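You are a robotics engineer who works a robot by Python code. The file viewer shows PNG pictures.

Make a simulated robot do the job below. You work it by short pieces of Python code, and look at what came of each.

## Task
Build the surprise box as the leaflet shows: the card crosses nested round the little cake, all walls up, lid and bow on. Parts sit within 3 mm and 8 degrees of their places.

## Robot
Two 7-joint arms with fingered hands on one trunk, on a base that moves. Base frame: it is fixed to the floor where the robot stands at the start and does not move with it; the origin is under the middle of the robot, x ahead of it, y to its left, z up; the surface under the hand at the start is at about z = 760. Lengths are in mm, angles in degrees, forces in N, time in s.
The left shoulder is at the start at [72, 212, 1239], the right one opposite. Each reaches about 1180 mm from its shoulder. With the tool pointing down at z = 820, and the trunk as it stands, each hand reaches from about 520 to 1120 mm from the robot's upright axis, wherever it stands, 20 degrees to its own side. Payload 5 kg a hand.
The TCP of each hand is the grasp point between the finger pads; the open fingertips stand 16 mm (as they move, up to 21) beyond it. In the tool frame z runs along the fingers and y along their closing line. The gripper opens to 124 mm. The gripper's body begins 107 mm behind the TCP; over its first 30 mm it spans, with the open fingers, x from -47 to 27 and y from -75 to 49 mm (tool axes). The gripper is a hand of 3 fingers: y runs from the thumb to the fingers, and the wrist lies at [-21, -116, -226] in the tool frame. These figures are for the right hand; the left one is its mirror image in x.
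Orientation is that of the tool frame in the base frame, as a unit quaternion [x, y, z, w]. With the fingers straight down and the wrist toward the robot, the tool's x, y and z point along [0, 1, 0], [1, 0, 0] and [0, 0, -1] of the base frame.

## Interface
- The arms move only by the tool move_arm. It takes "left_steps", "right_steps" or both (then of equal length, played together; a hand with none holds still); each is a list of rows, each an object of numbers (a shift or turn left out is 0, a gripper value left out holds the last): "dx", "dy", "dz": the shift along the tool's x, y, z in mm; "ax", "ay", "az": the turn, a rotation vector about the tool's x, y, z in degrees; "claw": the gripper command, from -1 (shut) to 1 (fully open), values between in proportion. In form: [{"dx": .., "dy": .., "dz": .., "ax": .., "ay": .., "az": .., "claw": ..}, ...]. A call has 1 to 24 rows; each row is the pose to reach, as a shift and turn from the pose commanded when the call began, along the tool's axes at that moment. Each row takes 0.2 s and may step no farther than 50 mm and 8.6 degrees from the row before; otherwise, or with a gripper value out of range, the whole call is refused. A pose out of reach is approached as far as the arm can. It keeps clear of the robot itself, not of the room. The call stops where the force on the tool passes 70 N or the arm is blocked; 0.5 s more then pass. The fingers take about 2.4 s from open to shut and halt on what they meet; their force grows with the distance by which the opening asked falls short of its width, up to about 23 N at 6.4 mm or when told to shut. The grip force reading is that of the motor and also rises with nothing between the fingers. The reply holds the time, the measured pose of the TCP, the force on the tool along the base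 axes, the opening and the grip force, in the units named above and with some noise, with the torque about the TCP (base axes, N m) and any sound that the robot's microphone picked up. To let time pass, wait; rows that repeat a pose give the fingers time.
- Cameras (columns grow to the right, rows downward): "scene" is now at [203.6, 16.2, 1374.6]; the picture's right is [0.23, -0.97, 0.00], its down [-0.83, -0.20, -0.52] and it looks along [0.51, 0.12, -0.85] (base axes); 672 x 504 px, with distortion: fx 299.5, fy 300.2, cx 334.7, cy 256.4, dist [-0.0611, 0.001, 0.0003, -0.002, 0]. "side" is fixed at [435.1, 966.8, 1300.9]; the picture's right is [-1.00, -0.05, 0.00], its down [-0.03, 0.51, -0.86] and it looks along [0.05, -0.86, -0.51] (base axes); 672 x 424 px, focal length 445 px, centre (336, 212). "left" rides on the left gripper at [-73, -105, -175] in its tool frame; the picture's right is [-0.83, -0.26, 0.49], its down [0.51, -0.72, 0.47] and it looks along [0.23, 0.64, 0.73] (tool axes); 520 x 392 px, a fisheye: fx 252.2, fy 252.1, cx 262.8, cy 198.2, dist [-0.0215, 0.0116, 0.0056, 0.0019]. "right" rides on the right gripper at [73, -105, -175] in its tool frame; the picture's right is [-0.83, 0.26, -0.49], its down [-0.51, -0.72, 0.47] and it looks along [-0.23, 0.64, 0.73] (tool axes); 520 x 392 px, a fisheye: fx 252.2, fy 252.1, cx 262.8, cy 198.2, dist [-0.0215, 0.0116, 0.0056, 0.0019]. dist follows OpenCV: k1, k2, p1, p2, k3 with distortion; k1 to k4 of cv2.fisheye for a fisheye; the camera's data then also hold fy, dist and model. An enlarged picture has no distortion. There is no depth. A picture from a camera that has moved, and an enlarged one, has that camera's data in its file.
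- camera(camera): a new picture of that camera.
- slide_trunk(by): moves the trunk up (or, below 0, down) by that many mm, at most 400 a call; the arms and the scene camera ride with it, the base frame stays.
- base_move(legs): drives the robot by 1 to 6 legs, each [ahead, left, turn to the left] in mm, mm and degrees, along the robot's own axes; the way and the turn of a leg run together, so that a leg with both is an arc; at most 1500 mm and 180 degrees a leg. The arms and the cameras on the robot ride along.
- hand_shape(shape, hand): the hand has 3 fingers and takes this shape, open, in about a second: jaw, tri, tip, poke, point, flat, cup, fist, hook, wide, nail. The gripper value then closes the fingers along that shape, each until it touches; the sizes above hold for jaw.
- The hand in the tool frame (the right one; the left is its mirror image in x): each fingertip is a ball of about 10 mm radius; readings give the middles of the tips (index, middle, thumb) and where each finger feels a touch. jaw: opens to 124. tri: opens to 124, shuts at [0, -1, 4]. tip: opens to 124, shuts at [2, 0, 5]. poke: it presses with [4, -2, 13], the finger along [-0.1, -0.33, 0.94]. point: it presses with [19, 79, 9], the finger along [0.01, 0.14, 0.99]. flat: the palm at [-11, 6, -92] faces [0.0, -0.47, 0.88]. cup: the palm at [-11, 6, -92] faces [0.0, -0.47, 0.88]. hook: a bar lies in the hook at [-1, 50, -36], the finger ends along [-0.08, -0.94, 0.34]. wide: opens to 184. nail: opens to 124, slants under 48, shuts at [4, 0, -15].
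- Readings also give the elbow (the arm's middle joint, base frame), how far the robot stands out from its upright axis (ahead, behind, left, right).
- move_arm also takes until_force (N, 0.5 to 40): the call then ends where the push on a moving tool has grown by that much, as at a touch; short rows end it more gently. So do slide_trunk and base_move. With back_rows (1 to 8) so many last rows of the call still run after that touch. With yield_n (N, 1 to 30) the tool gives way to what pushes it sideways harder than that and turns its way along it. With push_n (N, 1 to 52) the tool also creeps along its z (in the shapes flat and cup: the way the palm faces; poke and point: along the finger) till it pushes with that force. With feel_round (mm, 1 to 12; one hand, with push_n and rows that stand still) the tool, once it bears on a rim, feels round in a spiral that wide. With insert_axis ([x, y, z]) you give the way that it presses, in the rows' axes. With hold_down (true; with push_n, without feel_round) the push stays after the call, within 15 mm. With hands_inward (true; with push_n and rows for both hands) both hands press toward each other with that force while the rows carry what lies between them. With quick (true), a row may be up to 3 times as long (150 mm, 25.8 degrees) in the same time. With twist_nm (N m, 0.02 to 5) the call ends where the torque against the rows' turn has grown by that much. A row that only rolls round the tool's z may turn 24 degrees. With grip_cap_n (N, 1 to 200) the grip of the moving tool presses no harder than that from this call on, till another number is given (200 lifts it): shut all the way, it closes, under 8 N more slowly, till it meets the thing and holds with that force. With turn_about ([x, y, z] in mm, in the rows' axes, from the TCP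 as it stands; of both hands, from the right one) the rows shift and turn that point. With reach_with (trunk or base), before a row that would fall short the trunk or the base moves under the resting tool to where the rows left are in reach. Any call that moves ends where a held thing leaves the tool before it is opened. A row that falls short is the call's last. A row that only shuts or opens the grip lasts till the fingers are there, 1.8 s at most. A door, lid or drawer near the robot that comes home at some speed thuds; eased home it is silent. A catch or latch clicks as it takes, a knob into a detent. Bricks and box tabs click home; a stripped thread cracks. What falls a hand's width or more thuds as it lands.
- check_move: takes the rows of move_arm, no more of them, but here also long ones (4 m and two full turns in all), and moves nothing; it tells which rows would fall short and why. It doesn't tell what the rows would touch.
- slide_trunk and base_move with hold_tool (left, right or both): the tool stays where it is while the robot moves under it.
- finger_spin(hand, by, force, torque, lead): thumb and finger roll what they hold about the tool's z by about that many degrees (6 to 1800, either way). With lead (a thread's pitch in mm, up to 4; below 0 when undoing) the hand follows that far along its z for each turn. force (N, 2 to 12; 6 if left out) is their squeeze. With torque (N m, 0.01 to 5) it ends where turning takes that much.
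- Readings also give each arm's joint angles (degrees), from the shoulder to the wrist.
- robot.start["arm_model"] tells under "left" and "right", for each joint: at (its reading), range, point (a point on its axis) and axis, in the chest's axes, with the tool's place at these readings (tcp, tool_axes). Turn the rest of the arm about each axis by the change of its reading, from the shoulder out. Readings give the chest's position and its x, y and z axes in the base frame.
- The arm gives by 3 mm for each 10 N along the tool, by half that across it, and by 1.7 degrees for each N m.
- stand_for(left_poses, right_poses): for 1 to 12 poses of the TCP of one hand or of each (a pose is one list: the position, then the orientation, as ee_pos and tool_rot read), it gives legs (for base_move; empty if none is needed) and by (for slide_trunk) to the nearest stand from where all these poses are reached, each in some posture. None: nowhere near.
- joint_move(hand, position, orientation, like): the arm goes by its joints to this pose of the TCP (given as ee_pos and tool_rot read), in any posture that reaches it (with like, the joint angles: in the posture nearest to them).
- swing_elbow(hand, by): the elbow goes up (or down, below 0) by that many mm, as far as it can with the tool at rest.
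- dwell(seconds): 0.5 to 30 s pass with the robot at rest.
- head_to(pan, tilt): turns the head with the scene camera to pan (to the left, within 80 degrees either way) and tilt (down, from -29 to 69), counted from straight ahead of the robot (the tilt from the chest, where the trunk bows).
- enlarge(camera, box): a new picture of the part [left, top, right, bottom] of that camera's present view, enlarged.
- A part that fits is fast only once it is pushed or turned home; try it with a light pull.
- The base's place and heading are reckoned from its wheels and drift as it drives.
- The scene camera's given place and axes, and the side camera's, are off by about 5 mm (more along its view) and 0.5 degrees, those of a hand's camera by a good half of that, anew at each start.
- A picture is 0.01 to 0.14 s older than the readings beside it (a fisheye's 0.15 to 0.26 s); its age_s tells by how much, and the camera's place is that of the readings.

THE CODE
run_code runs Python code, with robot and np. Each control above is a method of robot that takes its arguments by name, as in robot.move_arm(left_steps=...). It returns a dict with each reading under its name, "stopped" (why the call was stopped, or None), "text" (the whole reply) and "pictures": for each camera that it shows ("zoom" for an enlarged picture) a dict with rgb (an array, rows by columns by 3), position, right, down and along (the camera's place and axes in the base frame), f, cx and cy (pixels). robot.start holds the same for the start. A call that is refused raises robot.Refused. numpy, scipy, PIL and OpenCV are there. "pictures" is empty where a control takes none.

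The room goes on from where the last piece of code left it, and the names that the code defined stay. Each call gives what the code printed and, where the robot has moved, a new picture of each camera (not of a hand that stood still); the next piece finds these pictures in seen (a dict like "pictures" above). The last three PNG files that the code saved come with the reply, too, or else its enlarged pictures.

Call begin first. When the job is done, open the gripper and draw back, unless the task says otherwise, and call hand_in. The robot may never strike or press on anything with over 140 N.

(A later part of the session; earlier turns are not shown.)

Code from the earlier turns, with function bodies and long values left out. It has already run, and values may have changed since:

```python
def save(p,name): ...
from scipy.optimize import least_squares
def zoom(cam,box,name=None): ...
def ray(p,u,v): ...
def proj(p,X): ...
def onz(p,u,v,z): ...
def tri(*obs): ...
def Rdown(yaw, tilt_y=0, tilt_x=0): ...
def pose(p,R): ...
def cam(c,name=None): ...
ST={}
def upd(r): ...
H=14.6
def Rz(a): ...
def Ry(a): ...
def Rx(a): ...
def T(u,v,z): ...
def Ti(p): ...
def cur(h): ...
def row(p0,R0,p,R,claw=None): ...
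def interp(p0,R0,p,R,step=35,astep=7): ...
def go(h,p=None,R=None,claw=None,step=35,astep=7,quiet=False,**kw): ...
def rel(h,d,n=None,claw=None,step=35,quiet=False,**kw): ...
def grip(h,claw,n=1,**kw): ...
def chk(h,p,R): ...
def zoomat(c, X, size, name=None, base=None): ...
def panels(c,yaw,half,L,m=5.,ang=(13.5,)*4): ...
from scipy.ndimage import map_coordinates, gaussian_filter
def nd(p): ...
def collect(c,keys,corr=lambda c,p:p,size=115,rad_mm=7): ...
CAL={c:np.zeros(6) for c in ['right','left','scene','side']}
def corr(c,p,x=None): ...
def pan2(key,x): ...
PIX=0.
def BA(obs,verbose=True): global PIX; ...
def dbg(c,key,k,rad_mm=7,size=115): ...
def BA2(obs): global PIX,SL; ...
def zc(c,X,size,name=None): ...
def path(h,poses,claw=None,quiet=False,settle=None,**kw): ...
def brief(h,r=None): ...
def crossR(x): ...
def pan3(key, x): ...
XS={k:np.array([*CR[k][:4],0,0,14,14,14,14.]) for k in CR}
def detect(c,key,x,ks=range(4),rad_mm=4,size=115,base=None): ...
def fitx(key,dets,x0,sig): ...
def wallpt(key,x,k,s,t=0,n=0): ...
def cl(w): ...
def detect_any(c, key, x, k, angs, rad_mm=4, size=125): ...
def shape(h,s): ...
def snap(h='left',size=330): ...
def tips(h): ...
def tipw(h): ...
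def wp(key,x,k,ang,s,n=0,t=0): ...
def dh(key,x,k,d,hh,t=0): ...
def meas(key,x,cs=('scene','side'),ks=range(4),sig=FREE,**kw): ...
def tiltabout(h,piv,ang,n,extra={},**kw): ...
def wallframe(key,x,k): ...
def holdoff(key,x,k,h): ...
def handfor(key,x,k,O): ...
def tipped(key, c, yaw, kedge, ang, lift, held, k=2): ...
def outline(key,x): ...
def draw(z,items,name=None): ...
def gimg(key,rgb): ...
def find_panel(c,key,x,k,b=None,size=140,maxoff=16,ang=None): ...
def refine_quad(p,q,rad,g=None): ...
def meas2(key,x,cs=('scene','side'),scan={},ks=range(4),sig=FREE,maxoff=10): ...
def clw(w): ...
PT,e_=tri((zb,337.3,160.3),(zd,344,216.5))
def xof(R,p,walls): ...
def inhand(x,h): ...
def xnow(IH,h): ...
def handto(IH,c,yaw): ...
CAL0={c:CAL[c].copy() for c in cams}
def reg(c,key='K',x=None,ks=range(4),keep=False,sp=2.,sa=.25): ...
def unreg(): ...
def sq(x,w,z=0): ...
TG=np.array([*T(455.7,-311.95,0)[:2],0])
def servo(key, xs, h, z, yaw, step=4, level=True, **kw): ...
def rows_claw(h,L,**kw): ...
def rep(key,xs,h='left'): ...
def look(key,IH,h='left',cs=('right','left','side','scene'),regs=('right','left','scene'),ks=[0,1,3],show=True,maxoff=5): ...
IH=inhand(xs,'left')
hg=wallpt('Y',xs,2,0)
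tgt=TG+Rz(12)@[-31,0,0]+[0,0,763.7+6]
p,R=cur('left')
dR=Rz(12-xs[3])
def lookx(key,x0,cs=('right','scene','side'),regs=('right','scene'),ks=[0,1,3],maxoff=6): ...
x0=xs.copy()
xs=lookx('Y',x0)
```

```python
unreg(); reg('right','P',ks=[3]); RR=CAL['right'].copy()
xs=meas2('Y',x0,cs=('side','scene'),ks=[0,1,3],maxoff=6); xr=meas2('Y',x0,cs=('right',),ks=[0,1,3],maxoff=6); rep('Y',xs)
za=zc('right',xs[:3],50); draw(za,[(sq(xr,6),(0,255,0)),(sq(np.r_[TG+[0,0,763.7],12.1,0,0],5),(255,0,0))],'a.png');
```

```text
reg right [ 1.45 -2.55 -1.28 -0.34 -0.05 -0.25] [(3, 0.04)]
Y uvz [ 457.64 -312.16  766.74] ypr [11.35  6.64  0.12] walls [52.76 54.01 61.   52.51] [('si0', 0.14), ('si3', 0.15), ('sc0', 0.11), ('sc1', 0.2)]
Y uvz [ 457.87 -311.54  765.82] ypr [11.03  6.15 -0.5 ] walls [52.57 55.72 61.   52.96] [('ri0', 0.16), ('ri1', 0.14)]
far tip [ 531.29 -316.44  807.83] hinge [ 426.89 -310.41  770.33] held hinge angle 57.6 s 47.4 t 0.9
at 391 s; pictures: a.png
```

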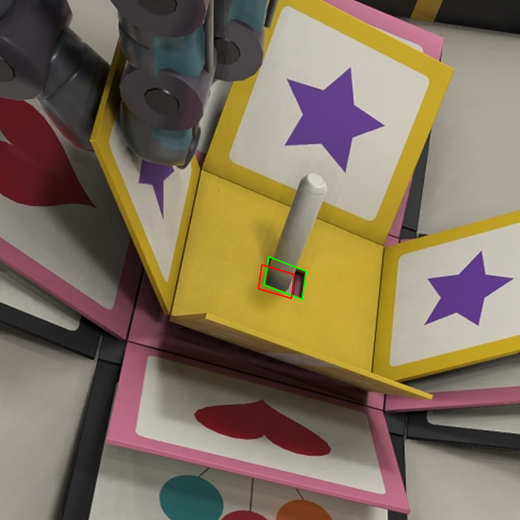

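```python
rel('left',T(-2.0,0,-1),n=2)
xs=meas2('Y',xs,cs=('side','scene'),ks=[0,1,3],maxoff=6)
d=TG-xs[:3]; d[2]=0
if np.linalg.norm(d)>.6:
    rel('left',d,n=1); xs=meas2('Y',xs,cs=('side','scene'),ks=[0,1,3],maxoff=6)
rel('left',[0,0,-7.5],n=10,until_force=2); r=upd(robot.dwell(seconds=.5)); brief('left',r)
xs[2]=764; xs[4]=1
xs=meas2('Y',xs,cs=('side','scene'),ks=[0,1,3],maxoff=6); rep('Y',xs)
za=zc('right',xs[:3],50,'a.png')
```

```text
left t 391.9 uvz [ 404.04 -310.26  817.5 ] F [ 0.07 -0.12 -0.2 ] gap 0.1 grip 6.3 stop None
   | left_mean force: [0.12, -0.19, -0.31]
   | left_touch: [[-7.8, 0.7, 4.1], [15.9, -0.1, 3.9], [0.4, -1.6, 4.1]]
Y uvz [ 457.21 -312.92  766.54] ypr [11.32  5.5  -0.72] walls [52.7  54.02 57.58 52.46] [('si0', 0.13), ('si3', 0.1), ('sc0', 0.14), ('sc1', 0.19)]
left t 392.6 uvz [ 402.43 -308.91  817.4 ] F [-0.24 -0.14  0.4 ] gap 0.1 grip 7.1 stop None
   | left_mean force: [0.12, 0.12, -0.31]
   | left_touch: [[-8.3, 0.2, 4.1], [16.2, 0.0, 3.7], [0.1, -2.4, 4.5]]
Y uvz [ 455.6  -311.99  766.62] ypr [11.21  5.59 -0.7 ] walls [52.72 53.95 57.58 52.92] [('si0', 0.14), ('si3', 0.09), ('sc0', 0.09), ('sc1', 0.2)]
left t 395.1 uvz [ 401.4  -309.68  810.  ] F [-1.17 -0.11  2.  ] gap 0.1 grip 7.3 stop None
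   | left_touch: [[-7.6, -0.8, 4.0], [16.3, 0.5, 4.6], [0.1, -1.9, 4.1]]
left t 395.6 uvz [ 401.4  -309.68  810.  ] F [-0.17 -0.27  1.9 ] gap 0.1 grip 7.1 stop None
   | left_mean force: [-0.78, -0.27, 1.14]
   | left_touch: [[-8.4, -0.4, 4.8], [14.6, 0.3, 4.0], [-0.2, -1.5, 4.0]]
Y uvz [ 456.52 -311.64  763.61] ypr [11.96 -0.3   0.02] walls [52.72 54.14 57.58 52.23] [('si0', 0.17), ('si3', 0.1), ('sc0', 0.16), ('sc1', 0.22)]
far tip [ 524.75 -314.79  813.29] hinge [ 425.56 -310.21  763.45] held hinge angle 61.4 s 48.3 t 1.4
at 396 s; pictures: scene, left, side, a.png
```

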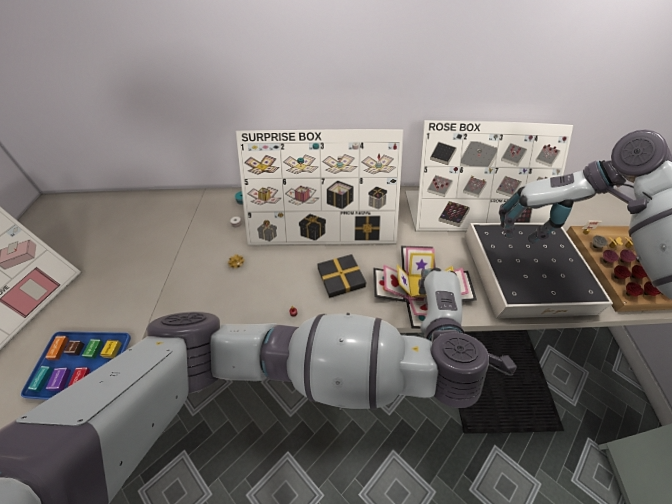

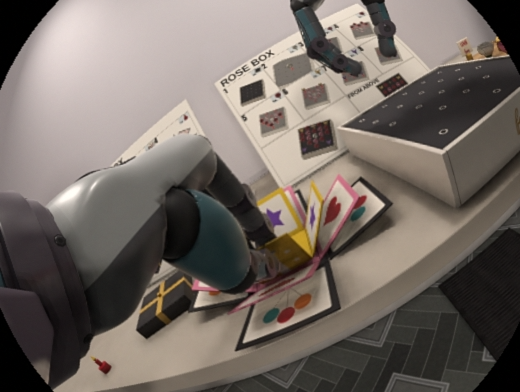

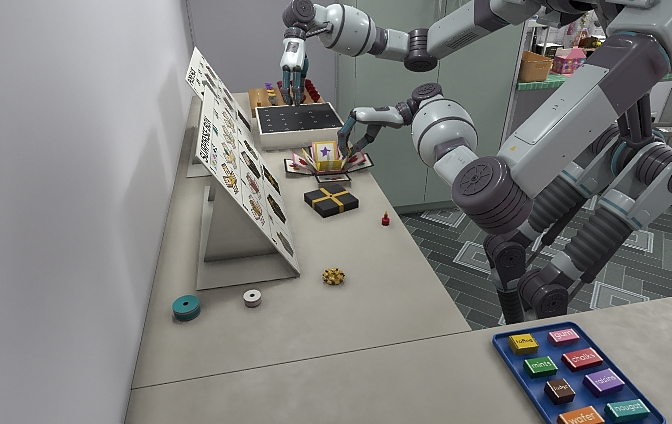

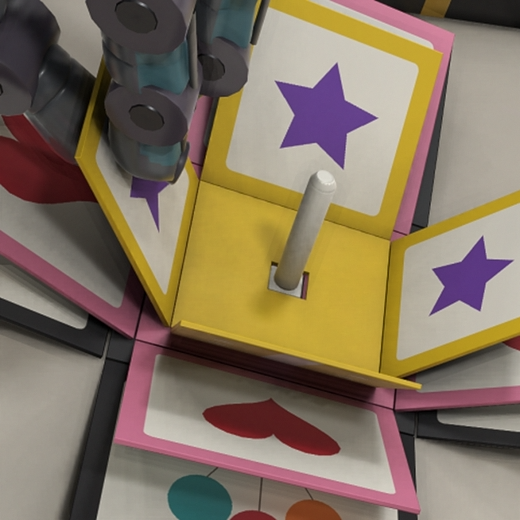

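```python
grip('left',cl(11),5)
p,R=cur('left'); go('left',p-R@[0,0,45],R,step=7,quiet=True); rel('left',[0,0,50],quiet=True)
go('left',T(520,250,900),Rdown(H),claw=cl(64),quiet=True)
unreg()
XS['Y']=meas2('Y',xs,cs=('scene','side'),scan={2:[61,55]})
zc('scene',xs[:3],230,'a.png')
zs=zc('side',T(750,210,770),230,'b.png'); zl=zc('left',T(750,210,770),200,'c.png')
```

```text
left t 397.6 uvz [ 401.62 -309.63  809.7 ] F [ 0.36 -0.2  -0.2 ] gap 10.3 grip 0.1 stop None
   | left_mean force: [-0.04, -0.16, 0.28]
   off by 2.2 0.3
Y uvz [ 456.7  -311.64  763.19] ypr [11.89  0.04  0.19] walls [52.75 54.01 61.44 53.88] [('sc0', 0.11), ('sc1', 0.22), ('sc3', 0.21), ('si3', 0.11)]
at 404 s; pictures: scene, left, side, a.png, b.png, c.png
```

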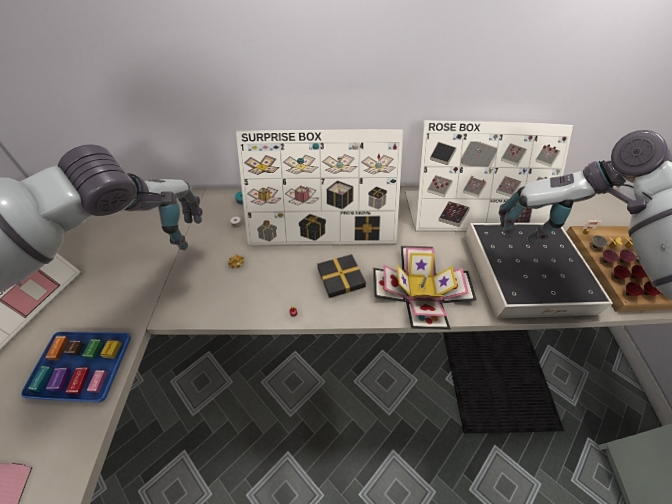

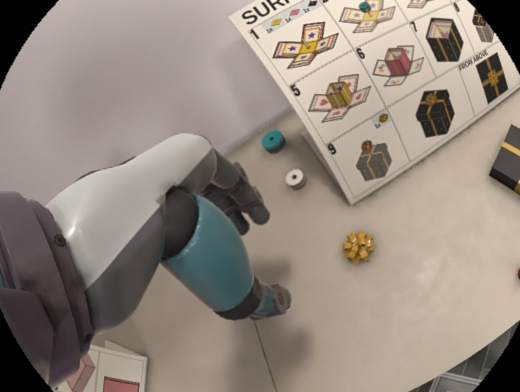

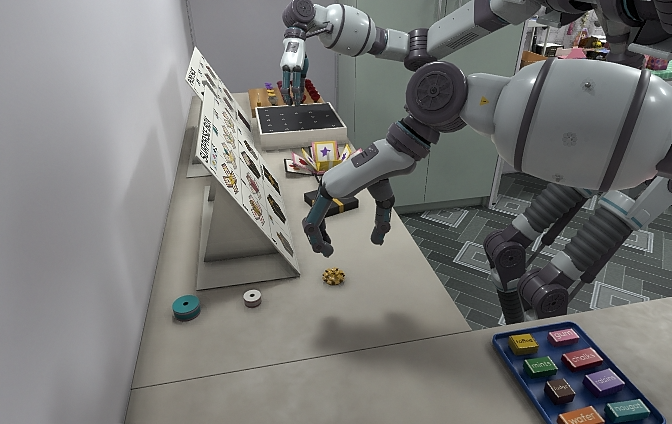

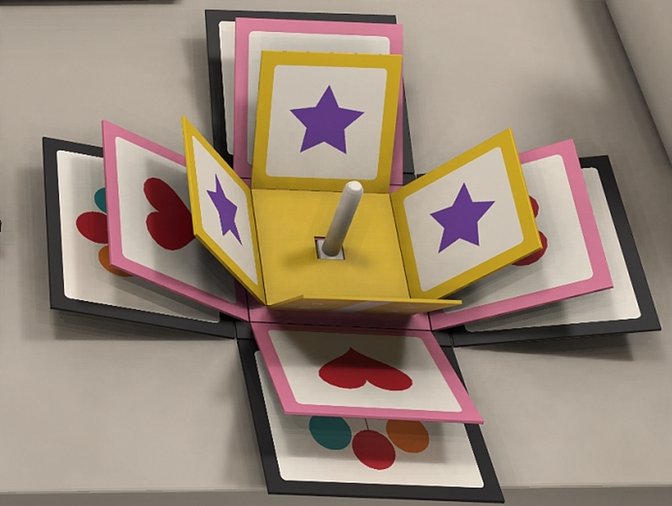

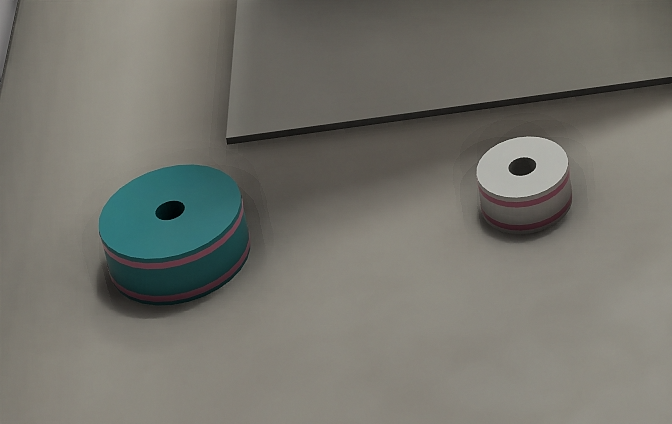

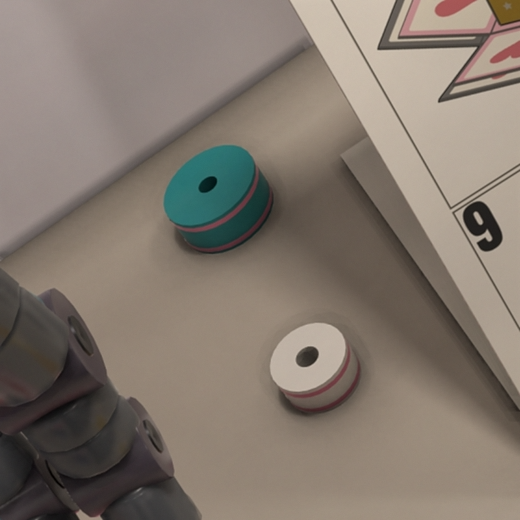

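```python
TZ=759.15
teal,e1=tri((zs,170,210.5),(zl,208,184.5)); white,e2=tri((zs,522.5,166.5),(zl,308,357)); print(Ti(teal),e1,Ti(white),e2)
for n,c,a,b,h1,h2 in [('teal',teal,(99.5,222),(243,196),(155,212),(185,208)),('white',white,(477,172),(569,160),(508,167),(537,165))]:
    print(n,'dia',np.linalg.norm(onz(zs,*a,c[2])-onz(zs,*b,c[2])),'hole',np.linalg.norm(onz(zs,*h1,c[2])-onz(zs,*h2,c[2])))
S=corr('scene',cam('scene')); D=corr('side',cam('side')); L=corr('left',cam('left'))
print('leaf top-left',Ti(tri((S,237,130),(D,195,160))[0]),Ti(tri((S,237,130),(L,229,16))[0]),'bottom-left',Ti(tri((S,247,245),(D,300,277))[0]),'stand rear',Ti(onz(zs,227,141,TZ)))
print('wall',Ti(onz(D,132,389,TZ)),Ti(onz(D,165,230,TZ)))
print('top right',Ti(tri((S,403,128),(D,203,85))[0]))
za=zc('side',T(730,165,980),300,'a.png'); zb=zc('scene',T(730,165,980),300,'b.png')
```

```text
[801.08 208.79 779.43] [0.2, 0.2] [689.66 205.93 775.29] [0.2, 0.2]
teal dia 44.26615390074598 hole 9.280457378701202
white dia 30.065150086131926 hole 9.488962717421712
leaf top-left [ 753.06  154.26 1020.49] [ 753.59  152.28 1023.85] bottom-left [599.84 156.3  762.43] stand rear [790.15 152.6  759.15]
wall [867.01 352.34 759.15] [871.44 -72.04 759.15]
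top right [ 758.84 -265.85 1024.12]
at 404 s; pictures: a.png, b.png
```

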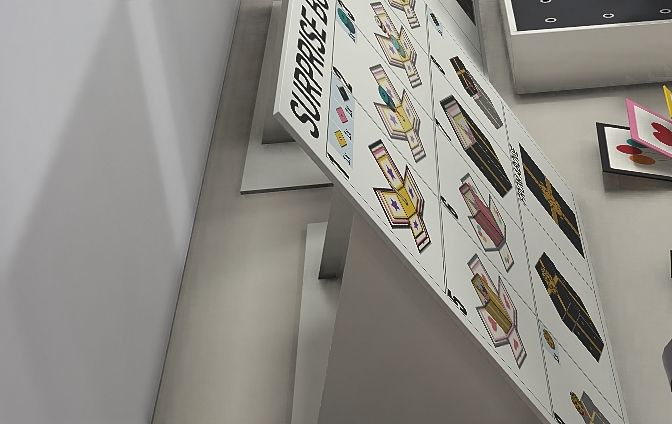

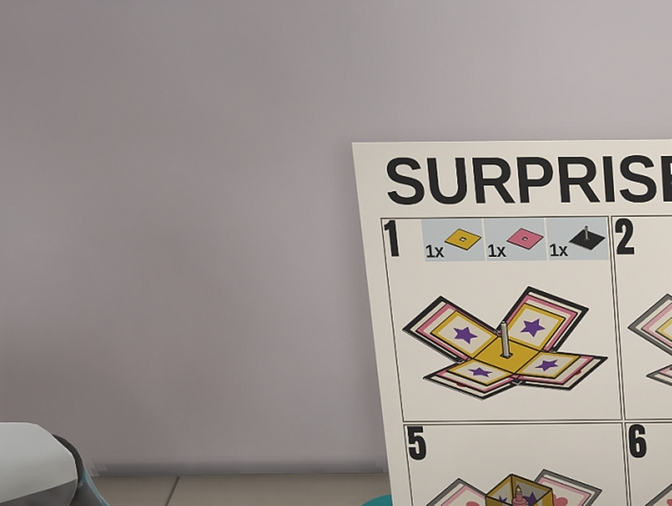

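```python
Rt=Rdown(H-68)
print(chk('left',teal+[0,0,0],Rt).split('\n')[0])
go('left',T(620,330,880),Rt,claw=cl(58),quiet=True); go('left',T(775,310,850),Rt,step=20,quiet=True); print(ST['left_elbow'])
go('left',T(792,240,835),Rt,step=12); print(tips('left').tolist())
zc('side',T(780,200,860),420,'a.png');
```

```text
left hand would fall short: row 1 (row 1: the arm is stretched; short by 8.0 mm and 2.0 degrees; the last pose is in reach with the trunk moved by -50.0 mm; with reach_with the robot looks for a place from which the rows are in reach)
   off by 2.1 0.5
[258.7, 358.8, 1152.6]
left t 411.9 uvz [794.19 240.99 834.1 ] F [-0.29  0.49  1.  ] gap 58.7 grip 0.1 stop None
   | left_mean force: [-0.06, -0.09, -0.22]
   off by 2.6 0.4
[[-7.6, 39.2, 5.3], [16.0, 39.3, 4.8], [-0.4, -40.0, 4.0]]
at 412 s; pictures: scene, left, side, a.png
```

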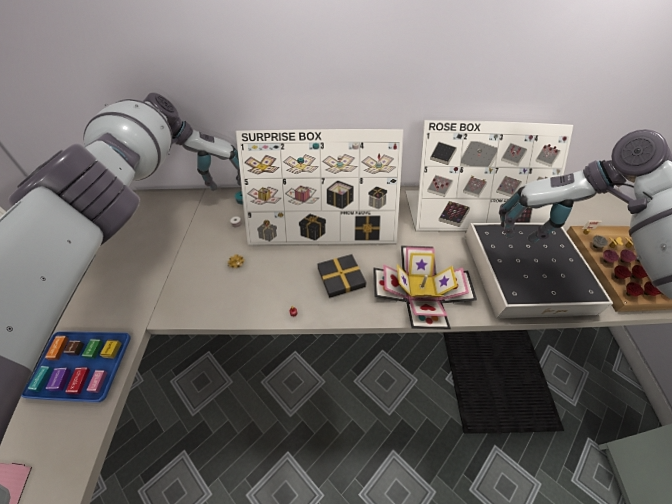

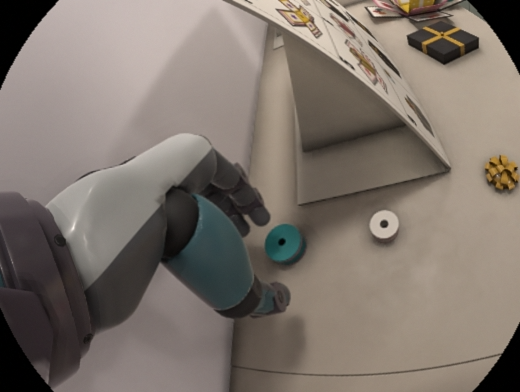

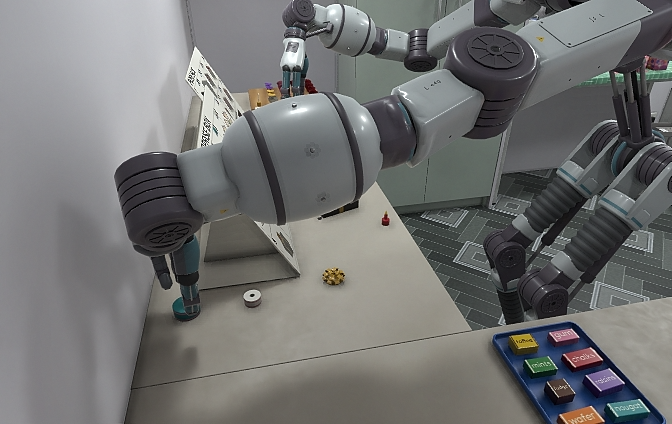

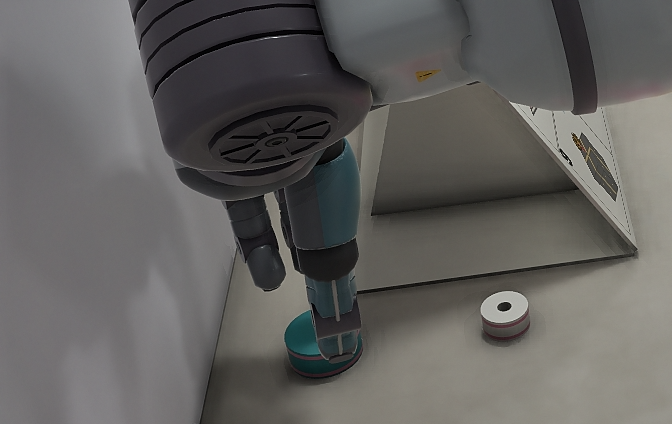

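```python
r=upd(robot.slide_trunk(by=-60,hold_tool='both')); brief('left',r); print(ST['chest position'],ST['left_elbow']); brief('right')
def circ_pts(z,c,rad,pol,rr_mm=1.5,n=48,nrm=(0,0,1),ch=None,minstep=6):
    # edge points of a horizontal circle; pol=+1: brighter outside
    a=z['rgb'].astype(float); g=gaussian_filter(a.max(2) if ch is None else ch(a),.8)
    nrm=np.array(nrm,float); e1=np.cross(nrm,[1,0,0]); e1/=np.linalg.norm(e1); e2=np.cross(nrm,e1)
    th=np.linspace(0,2*np.pi,n,endpoint=False); D=np.outer(np.cos(th),e1)+np.outer(np.sin(th),e2); s=np.arange(-rr_mm,rr_mm+.001,.05); out=[]
    for d in D:
        uv=proj(z,c+np.outer(rad+s,d))-PIX
        if uv.min()<1 or uv[:,0].max()>g.shape[1]-2 or uv[:,1].max()>g.shape[0]-2: continue
        v=map_coordinates(g,[uv[:,1],uv[:,0]],order=1); dv=(v[8:]-v[:-8]); dv=dv*pol if pol else np.abs(dv); j=dv.argmax()
        if dv[j]<minstep or j==0 or j==len(dv)-1: continue
        lo,hi=max(0,j-8),min(len(dv),j+9); w=np.clip(dv[lo:hi]-.5*dv[j],0,None); out.append((uv[4:-4][lo:hi]*w[:,None]).sum(0)/w.sum()+PIX)
    return np.array(out)
def fit_hole(zs_,c0,rad,pol=1,fixz=False,rr=(3,1.2,.7),ch=None,fitr=False):
    c=np.array(c0,float)
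    for r_ in rr:
        E=[circ_pts(z,c,rad,pol,r_,ch=ch) for z in zs_]
        def res(x,full=False):
            o=[np.array([np.linalg.norm((onz(z,u,v,x[2])-x[:3])[:2])-x[3] for u,v in e]) for z,e in zip(zs_,E) if len(e)]
            return o if full else np.concatenate(o+[[(x[2]-c0[2])*(30 if fixz else .02),(x[3]-rad)*(.1 if fitr else 30)]])
        s=least_squares(res,np.r_[c,rad],loss='cauchy',f_scale=.15); c=s.x[:3]
    print('circle',Ti(c),'r',round(s.x[3],2),[(len(o),round(float(np.median(np.abs(o))),2)) for o in res(s.x,True)]); return c
def circ(c,r): th=np.linspace(0,2*np.pi,40); return c+np.stack([r*np.cos(th),r*np.sin(th),0*th],1)
zl=zc('left',teal,60); tl=fit_hole([zl],teal,4.6,fixz=True,fitr=True)
draw(zl,[(circ(tl,4.6),(255,0,0)),(circ(tl,22),(255,0,0))],'a.png')
print(chk('left',tl,Rt).split('\n')[0])
```

```text
left t 413.5 uvz [793.94 240.44 836.1 ] F [-0.45  0.64  0.6 ] gap 58.7 grip 0.1 stop None
[-83.2, -117.3, 1193.6] [235.8, 397.6, 1083.1]
right t 413.5 uvz [ 510.8 -530.8  901.3] F [-0.85  0.32  0.6 ] gap 30.8 grip 0.0 stop None
circle [799.84 208.35 779.43] r 4.5 [(48, 0.01)]
every row is in reach
at 414 s; pictures: scene, side, a.png
```

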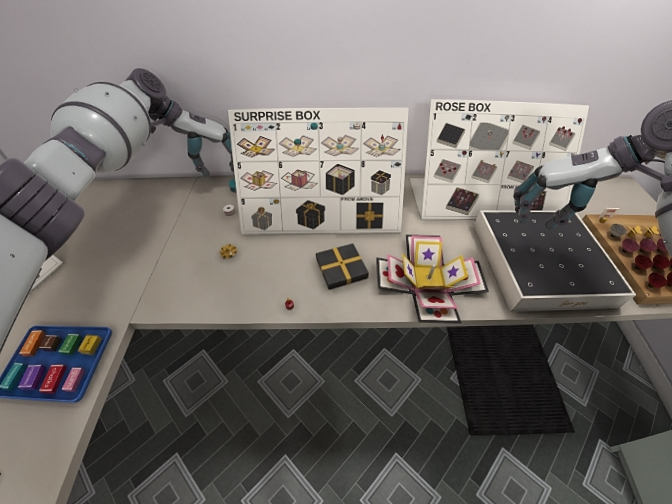

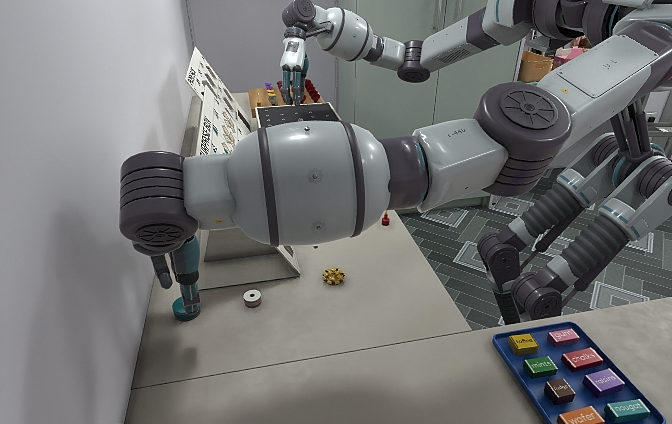

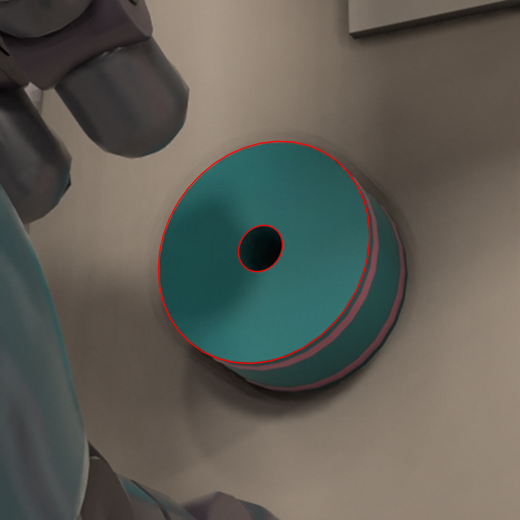

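```python
gp=np.array([*tl[:2],778.5])-Rt@[2.5,1,0]
go('left',gp+[0,0,30],Rt,step=10)
zl=zc('left',tl,60); tl=fit_hole([zl],tl,4.5,fixz=True); gp=np.array([*tl[:2],778.5])-Rt@[2.5,1,0]
go('left',gp,Rt,step=4,until_force=3); upd(robot.dwell(seconds=.5))
r=grip('left',cl(46),1,grip_cap_n=6); r=grip('left',cl(25),4,grip_cap_n=6); print(tips('left').tolist())
zl=zc('left',tl,70,'a.png'); t2=fit_hole([zl],tl,4.5,fixz=True)
```

```text
left t 415.0 uvz [796.83 208.68 806.5 ] F [1.1  0.64 0.2 ] gap 58.7 grip 0.0 stop None
   | left_mean force: [-0.08, 0.05, -0.13]
   off by 2.1 0.3
circle [801.31 209.95 779.43] r 4.5 [(48, 0.02)]
left t 417.1 uvz [798.92 208.76 779.  ] F [-0.19  0.87  0.  ] gap 58.7 grip 0.0 stop None
left t 418.6 uvz [797.61 208.89 778.7 ] F [ 0.17  0.27 -0.3 ] gap 46.7 grip 0.0 stop None
   | left_mean force: [0.18, 0.22, 0.24]
left t 420.2 uvz [797.61 208.89 778.9 ] F [ 0.41 -0.42  1.2 ] gap 35.3 grip 4.5 stop None
   | left_mean force: [-0.03, 0.03, 0.41]
   | left_touch: [[-6.6, 20.4, 5.5], [10.1, 20.0, 4.7], [-1.3, -21.7, 3.7]]
[[-8.9, 27.5, 5.3], [14.7, 27.1, 5.2], [-0.2, -30.0, 4.0]]
circle [800.89 209.78 779.43] r 4.5 [(48, 0.04)]
at 420 s; pictures: scene, left, side, a.png
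```

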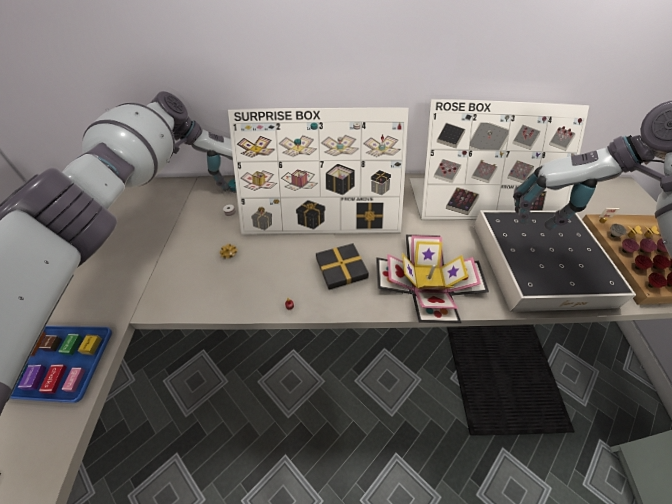

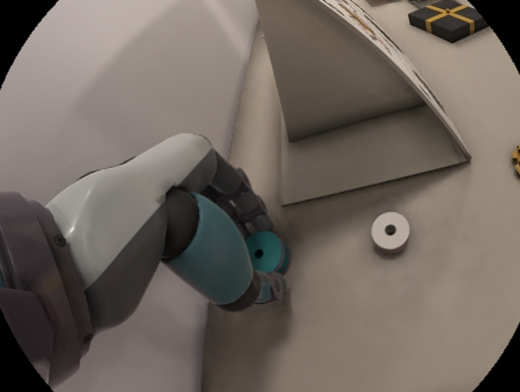

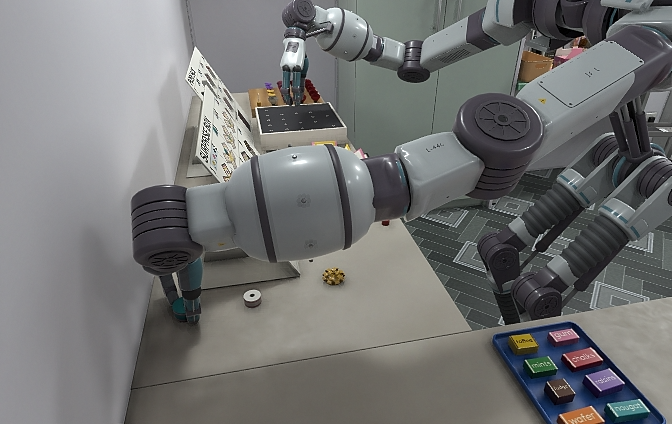

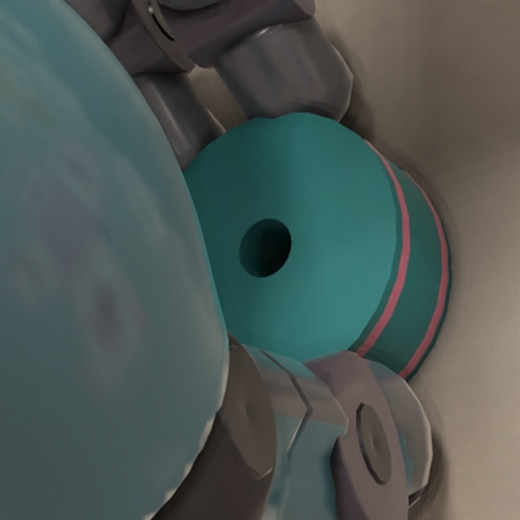

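```python
p,R=cur('left'); tIH=R.T@(t2-p); print(tIH)
rel('left',[0,0,45],step=9,quiet=True); go('left',T(770,315,850),Rt,step=18,quiet=True); go('left',T(560,300,880),Rt,step=25,quiet=True)
r=upd(robot.slide_trunk(by=60,hold_tool='both')); print(ST['chest position'])
Rd=Rdown(12-45)
print(chk('left',TG+[0,0,785],Rd).split('\n')[0])
go('left',T(470,50,890),Rd,step=25,quiet=True)
go('left',TG+[0,0,890]-Rd@tIH,Rd,step=25); print(ST['left_elbow'])
go('left',TG+[0,0,845]-Rd@tIH,Rd,step=10); print(ST['left_elbow'])
def reg(c,keys=(('Y',range(4)),('P',range(4)),('K',range(4))),sp=2.,sa=.25,verbose=True):
    CAL[c]=CAL0[c].copy(); b=corr(c,cam(c)); d=[]
    for key,ks in keys:
        P=pan3(key,XS[key])
        for k in ks: d+=[(key+str(k),a[1],P[k],a[3]) for a in find_panel(c,key,XS[key],k,b,maxoff=5)]
    def solve(d):
        def res(e,full=False):
            o=[((proj(corr(c,z,e),Q)-q)*((Q-z['position'])@z['along'])[:,None]/z['f']).ravel() for _,z,Q,q in d]
            return o if full else np.concatenate(o+[e/np.array([sp]*3+[sa]*3)*.15])
        s=least_squares(res,np.zeros(6),loss='soft_l1',f_scale=.2); return s.x,[float(np.sqrt((r**2).mean())) for r in res(s.x,True)]
    d=[a for a in d if solve([a])[1][0]<.35]
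    if not d: print('reg',c,'nothing'); return
    e,rs=solve(d)
    while max(rs)>.45 and len(d)>1: d.pop(int(np.argmax(rs))); e,rs=solve(d)
    CAL[c]=CAL[c]+e
    if verbose: print('reg',c,e,[(a[0],round(r,2)) for a,r in zip(d,rs)])
def held(h,IHv): p,R=cur(h); return p+R@IHv
c=held('left',tIH)
zc('side',c-[0,0,20],120,'a.png'); zc('right',c-[0,0,20],110,'b.png');
```

```text
[ 3.37  0.4  -0.54]
   off by 3.4 0.3
[-93.8, -120.3, 1247.7]
every row is in reach
left t 434.5 uvz [ 452.78 -316.76  888.6 ] F [0.34 0.53 0.6 ] gap 36.6 grip 4.5 stop None
   | left_mean force: [0.46, -0.38, -0.18]
   | left_touch: [[-6.8, 19.9, 4.9], [10.3, 19.9, 4.9], [-1.4, -21.6, 3.4]]
   off by 3.0 0.5
[252.0, 288.0, 1025.3]
left t 435.9 uvz [ 452.81 -310.67  844.7 ] F [-0.87 -0.19 -0.9 ] gap 36.6 grip 4.7 stop None
   | left_mean force: [0.33, -0.31, 0.02]
   | left_touch: [[-6.7, 19.2, 5.1], [11.0, 19.7, 3.8], [-0.9, -20.9, 3.2]]
   off by 3.3 0.2
[241.4, 287.8, 1012.2]
at 436 s; pictures: scene, left, side, a.png, b.png
```

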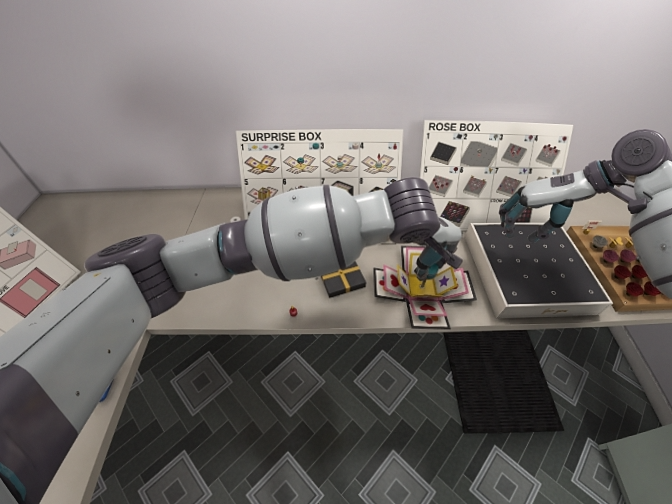

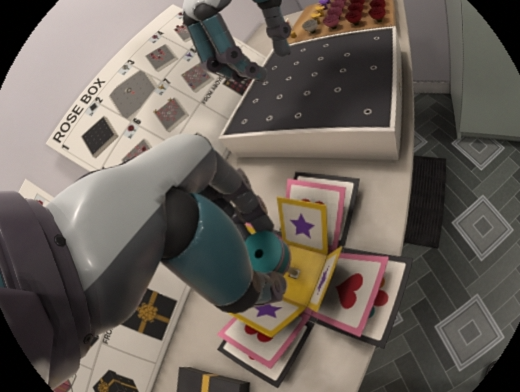

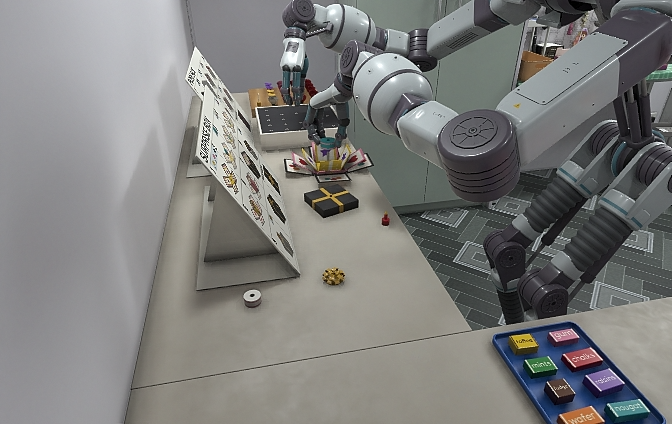

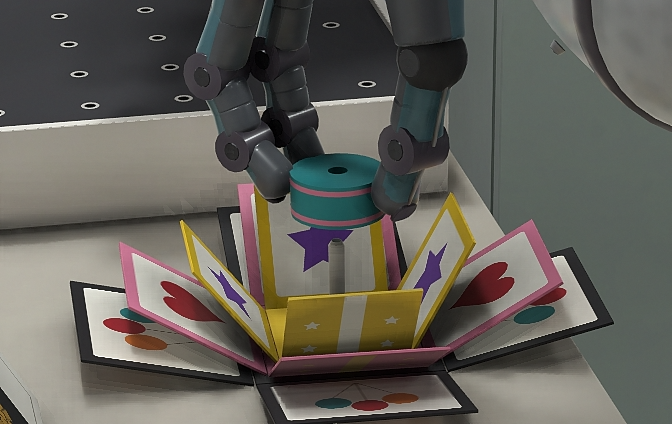

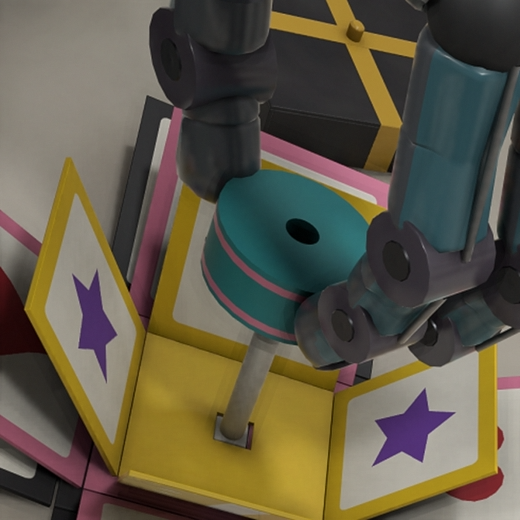

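```python
for cc in('left','right','side'): reg(cc)
def tier_pose(cs,c0,rh,ro,size=60,names=None):
    Z=[zc(cc,c0-[0,0,12],size) for cc in cs]
    c=fit_hole(Z,c0,rh); nrm=np.array([0,0,1.])
    for rr in(1.5,.7):
        Eo=[circ_pts(z,c,ro,0,rr,n=72,nrm=nrm,minstep=8) for z in Z]; Eh=[circ_pts(z,c,rh,1,.7,nrm=nrm) for z in Z]
        def res(x):
            n=np.array([x[3],x[4],1.]); n/=np.linalg.norm(n); o=[]
            for E,rad in((Eo,x[5]),(Eh,rh)):
                for z,e in zip(Z,E):
                    for u,v in e:
                        p,d=ray(z,u,v); X=p+d*((x[:3]-p)@n)/(d@n); o.append(np.linalg.norm(X-x[:3])-rad)
            return np.array(o+[(x[5]-ro)*3])
        s=least_squares(res,np.r_[c,nrm[:2],ro],loss='cauchy',f_scale=.12); c=s.x[:3]; nrm=np.array([s.x[3],s.x[4],1.]); nrm/=np.linalg.norm(nrm)
    print('tier',Ti(c),'tilt deg(u,v)',np.degrees(Ti(nrm)[:2]),'ro',s.x[5].round(2))
    if names:
        for z,nm in zip(Z,names): draw(z,[(circ(c,rh),(255,0,0)),(circ(c,ro),(255,0,0)),(circ(PT,2.6),(0,0,255))],nm)
    return c,nrm
c,nrm=tier_pose(('left','right','side'),held('left',tIH),4.5,22,names=['a.png','b.png','c.png']); print(Ti(PT),Ti(c-nrm*20))
```

```text
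reg left [ 1.06  0.44  1.14  0.19  0.09 -0.26] [('Y3', 0.07)]
reg right [ 1.37 -1.66 -1.39 -0.29 -0.06 -0.24] [('Y0', 0.29), ('Y2', 0.28), ('P3', 0.24)]
reg side [ 0.36  0.79 -0.81  0.04 -0.01 -0.02] [('P0', 0.3), ('P2', 0.2)]
circle [ 454.91 -309.7   844.96] r 4.5 [(48, 0.04), (48, 0.02), (42, 0.17)]
tier [ 454.91 -309.67  844.94] tilt deg(u,v) [ 0.65 -0.93] ro 21.91
[ 455.54 -311.88  809.18] [ 454.69 -309.35  824.95]
at 436 s; pictures: a.png, b.png, c.png
```

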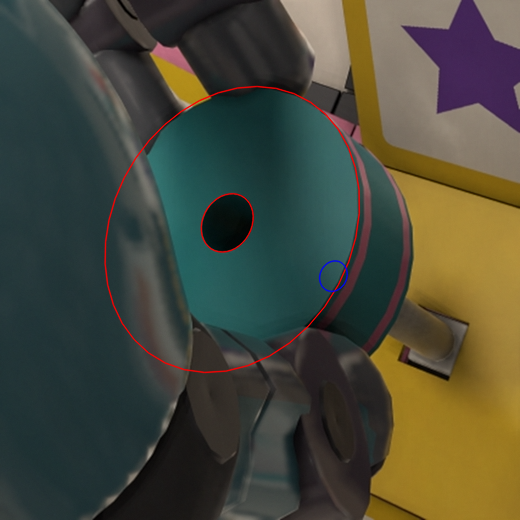

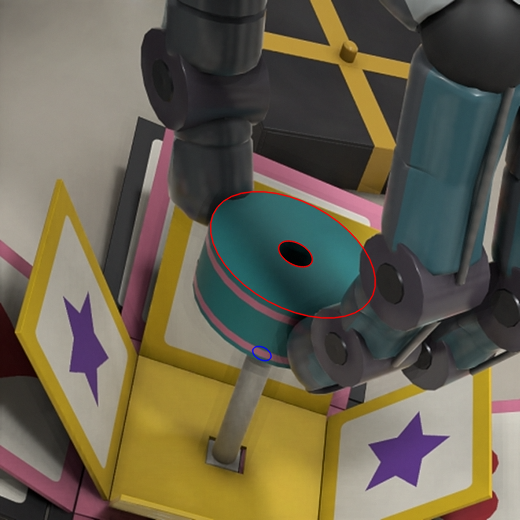

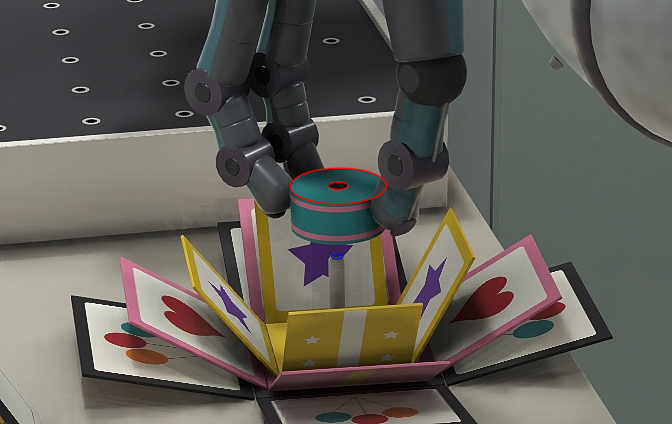

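```python
def align(h,c,hgt,rh,ro,target,gap,tol=.35,cs=('left','right','side'),maxit=5):
    for it in range(maxit):
        if h in cs: reg(h,verbose=False)
        c,nrm=tier_pose(cs,c,rh,ro); d=target+[0,0,gap]-(c-nrm*hgt)
        print('  need',Ti(d))
        if np.linalg.norm(d[:2])<tol and abs(d[2])<1.5: break
        if abs(d[2])<1: d[2]=0
        rel(h,d,step=4,quiet=True,settle=3); c=c+d
    return c,nrm
c,nrm=align('left',c,20,4.5,22,PT,3)
zc('side',c-[0,0,20],80,'a.png');
```

```text
circle [ 454.98 -309.72  844.95] r 4.5 [(48, 0.07), (48, 0.03), (44, 0.16)]
tier [ 455.   -309.69  844.95] tilt deg(u,v) [ 0.58 -0.79] ro 21.96
  need [  0.75  -2.46 -12.77]
circle [ 456.01 -311.51  832.37] r 4.5 [(48, 0.14), (48, 0.04), (48, 0.19)]
tier [ 456.01 -311.53  832.37] tilt deg(u,v) [ 0.5  -0.56] ro 21.93
  need [-0.29 -0.55 -0.2 ]
circle [ 454.96 -311.73  832.6 ] r 4.5 [(48, 0.08), (48, 0.06), (18, 0.14)]
tier [ 454.96 -311.72  832.59] tilt deg(u,v) [ 0.06 -0.72] ro 21.82
  need [ 0.6  -0.41 -0.41]
circle [ 456.65 -311.67  832.63] r 4.5 [(48, 0.2), (48, 0.04), (45, 0.12)]
tier [ 456.66 -311.65  832.61] tilt deg(u,v) [ 0.3  -0.58] ro 21.95
  need [-1.01 -0.43 -0.44]
circle [ 455.91 -312.02  832.64] r 4.5 [(48, 0.15), (48, 0.05), (43, 0.09)]
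tier [ 455.91 -311.97  832.64] tilt deg(u,v) [0.49 0.29] ro 21.98
  need [-0.2   0.19 -0.46]
at 440 s; pictures: scene, left, side, a.png
```

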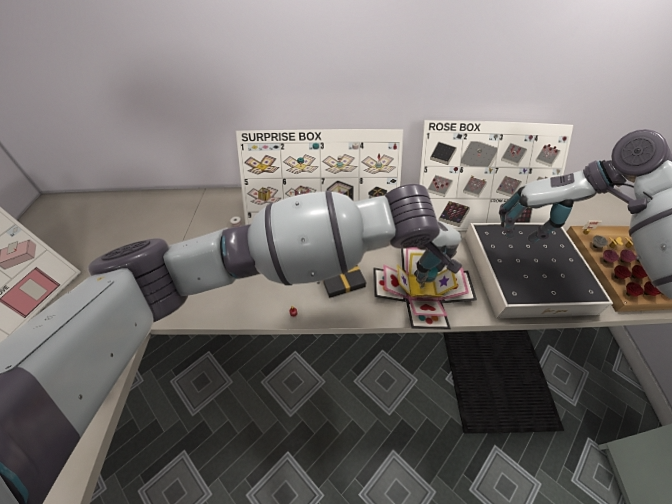

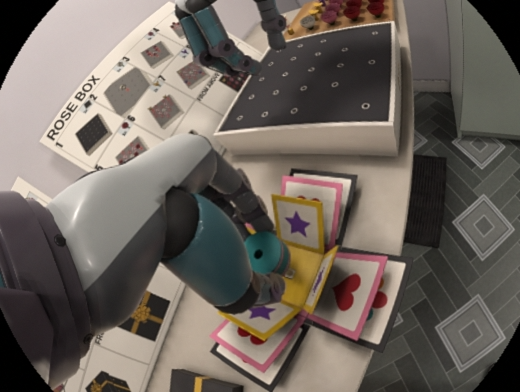

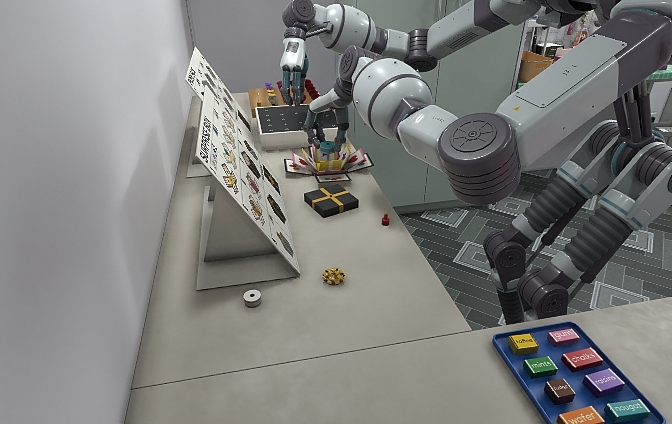

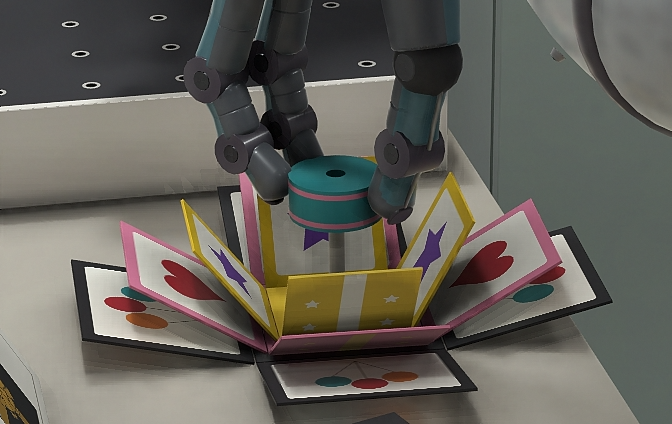

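```python
r=rel('left',[0,0,-14],n=14,until_force=2.5); r=upd(robot.dwell(seconds=.5)); brief('left',r)
reg('left',verbose=False); c,nrm=tier_pose(('left','right','side'),c-[0,0,13],4.5,22,names=['a.png','b.png','c.png'])
```

```text
left t 443.6 uvz [ 454.93 -314.84  818.5 ] F [0.   0.41 0.  ] gap 36.4 grip 3.7 stop None
   | left_touch: [[-7.3, 19.1, 5.1], [10.9, 20.0, 3.3], [-1.9, -21.2, 3.8]]
left t 444.1 uvz [ 454.9  -314.94  818.5 ] F [-0.2  -0.36 -0.1 ] gap 37.1 grip 4.3 stop None
   | left_mean force: [0.43, 0.36, -0.21]
   | left_touch: [[-7.1, 19.1, 4.9], [11.2, 19.8, 3.8], [-0.6, -20.5, 3.2]]
circle [ 455.76 -313.27  819.17] r 4.5 [(40, 0.3), (48, 0.02), (46, 0.14)]
tier [ 455.76 -313.27  819.15] tilt deg(u,v) [0.41 0.33] ro 22.0
at 444 s; pictures: scene, left, side, a.png, b.png, c.png
```

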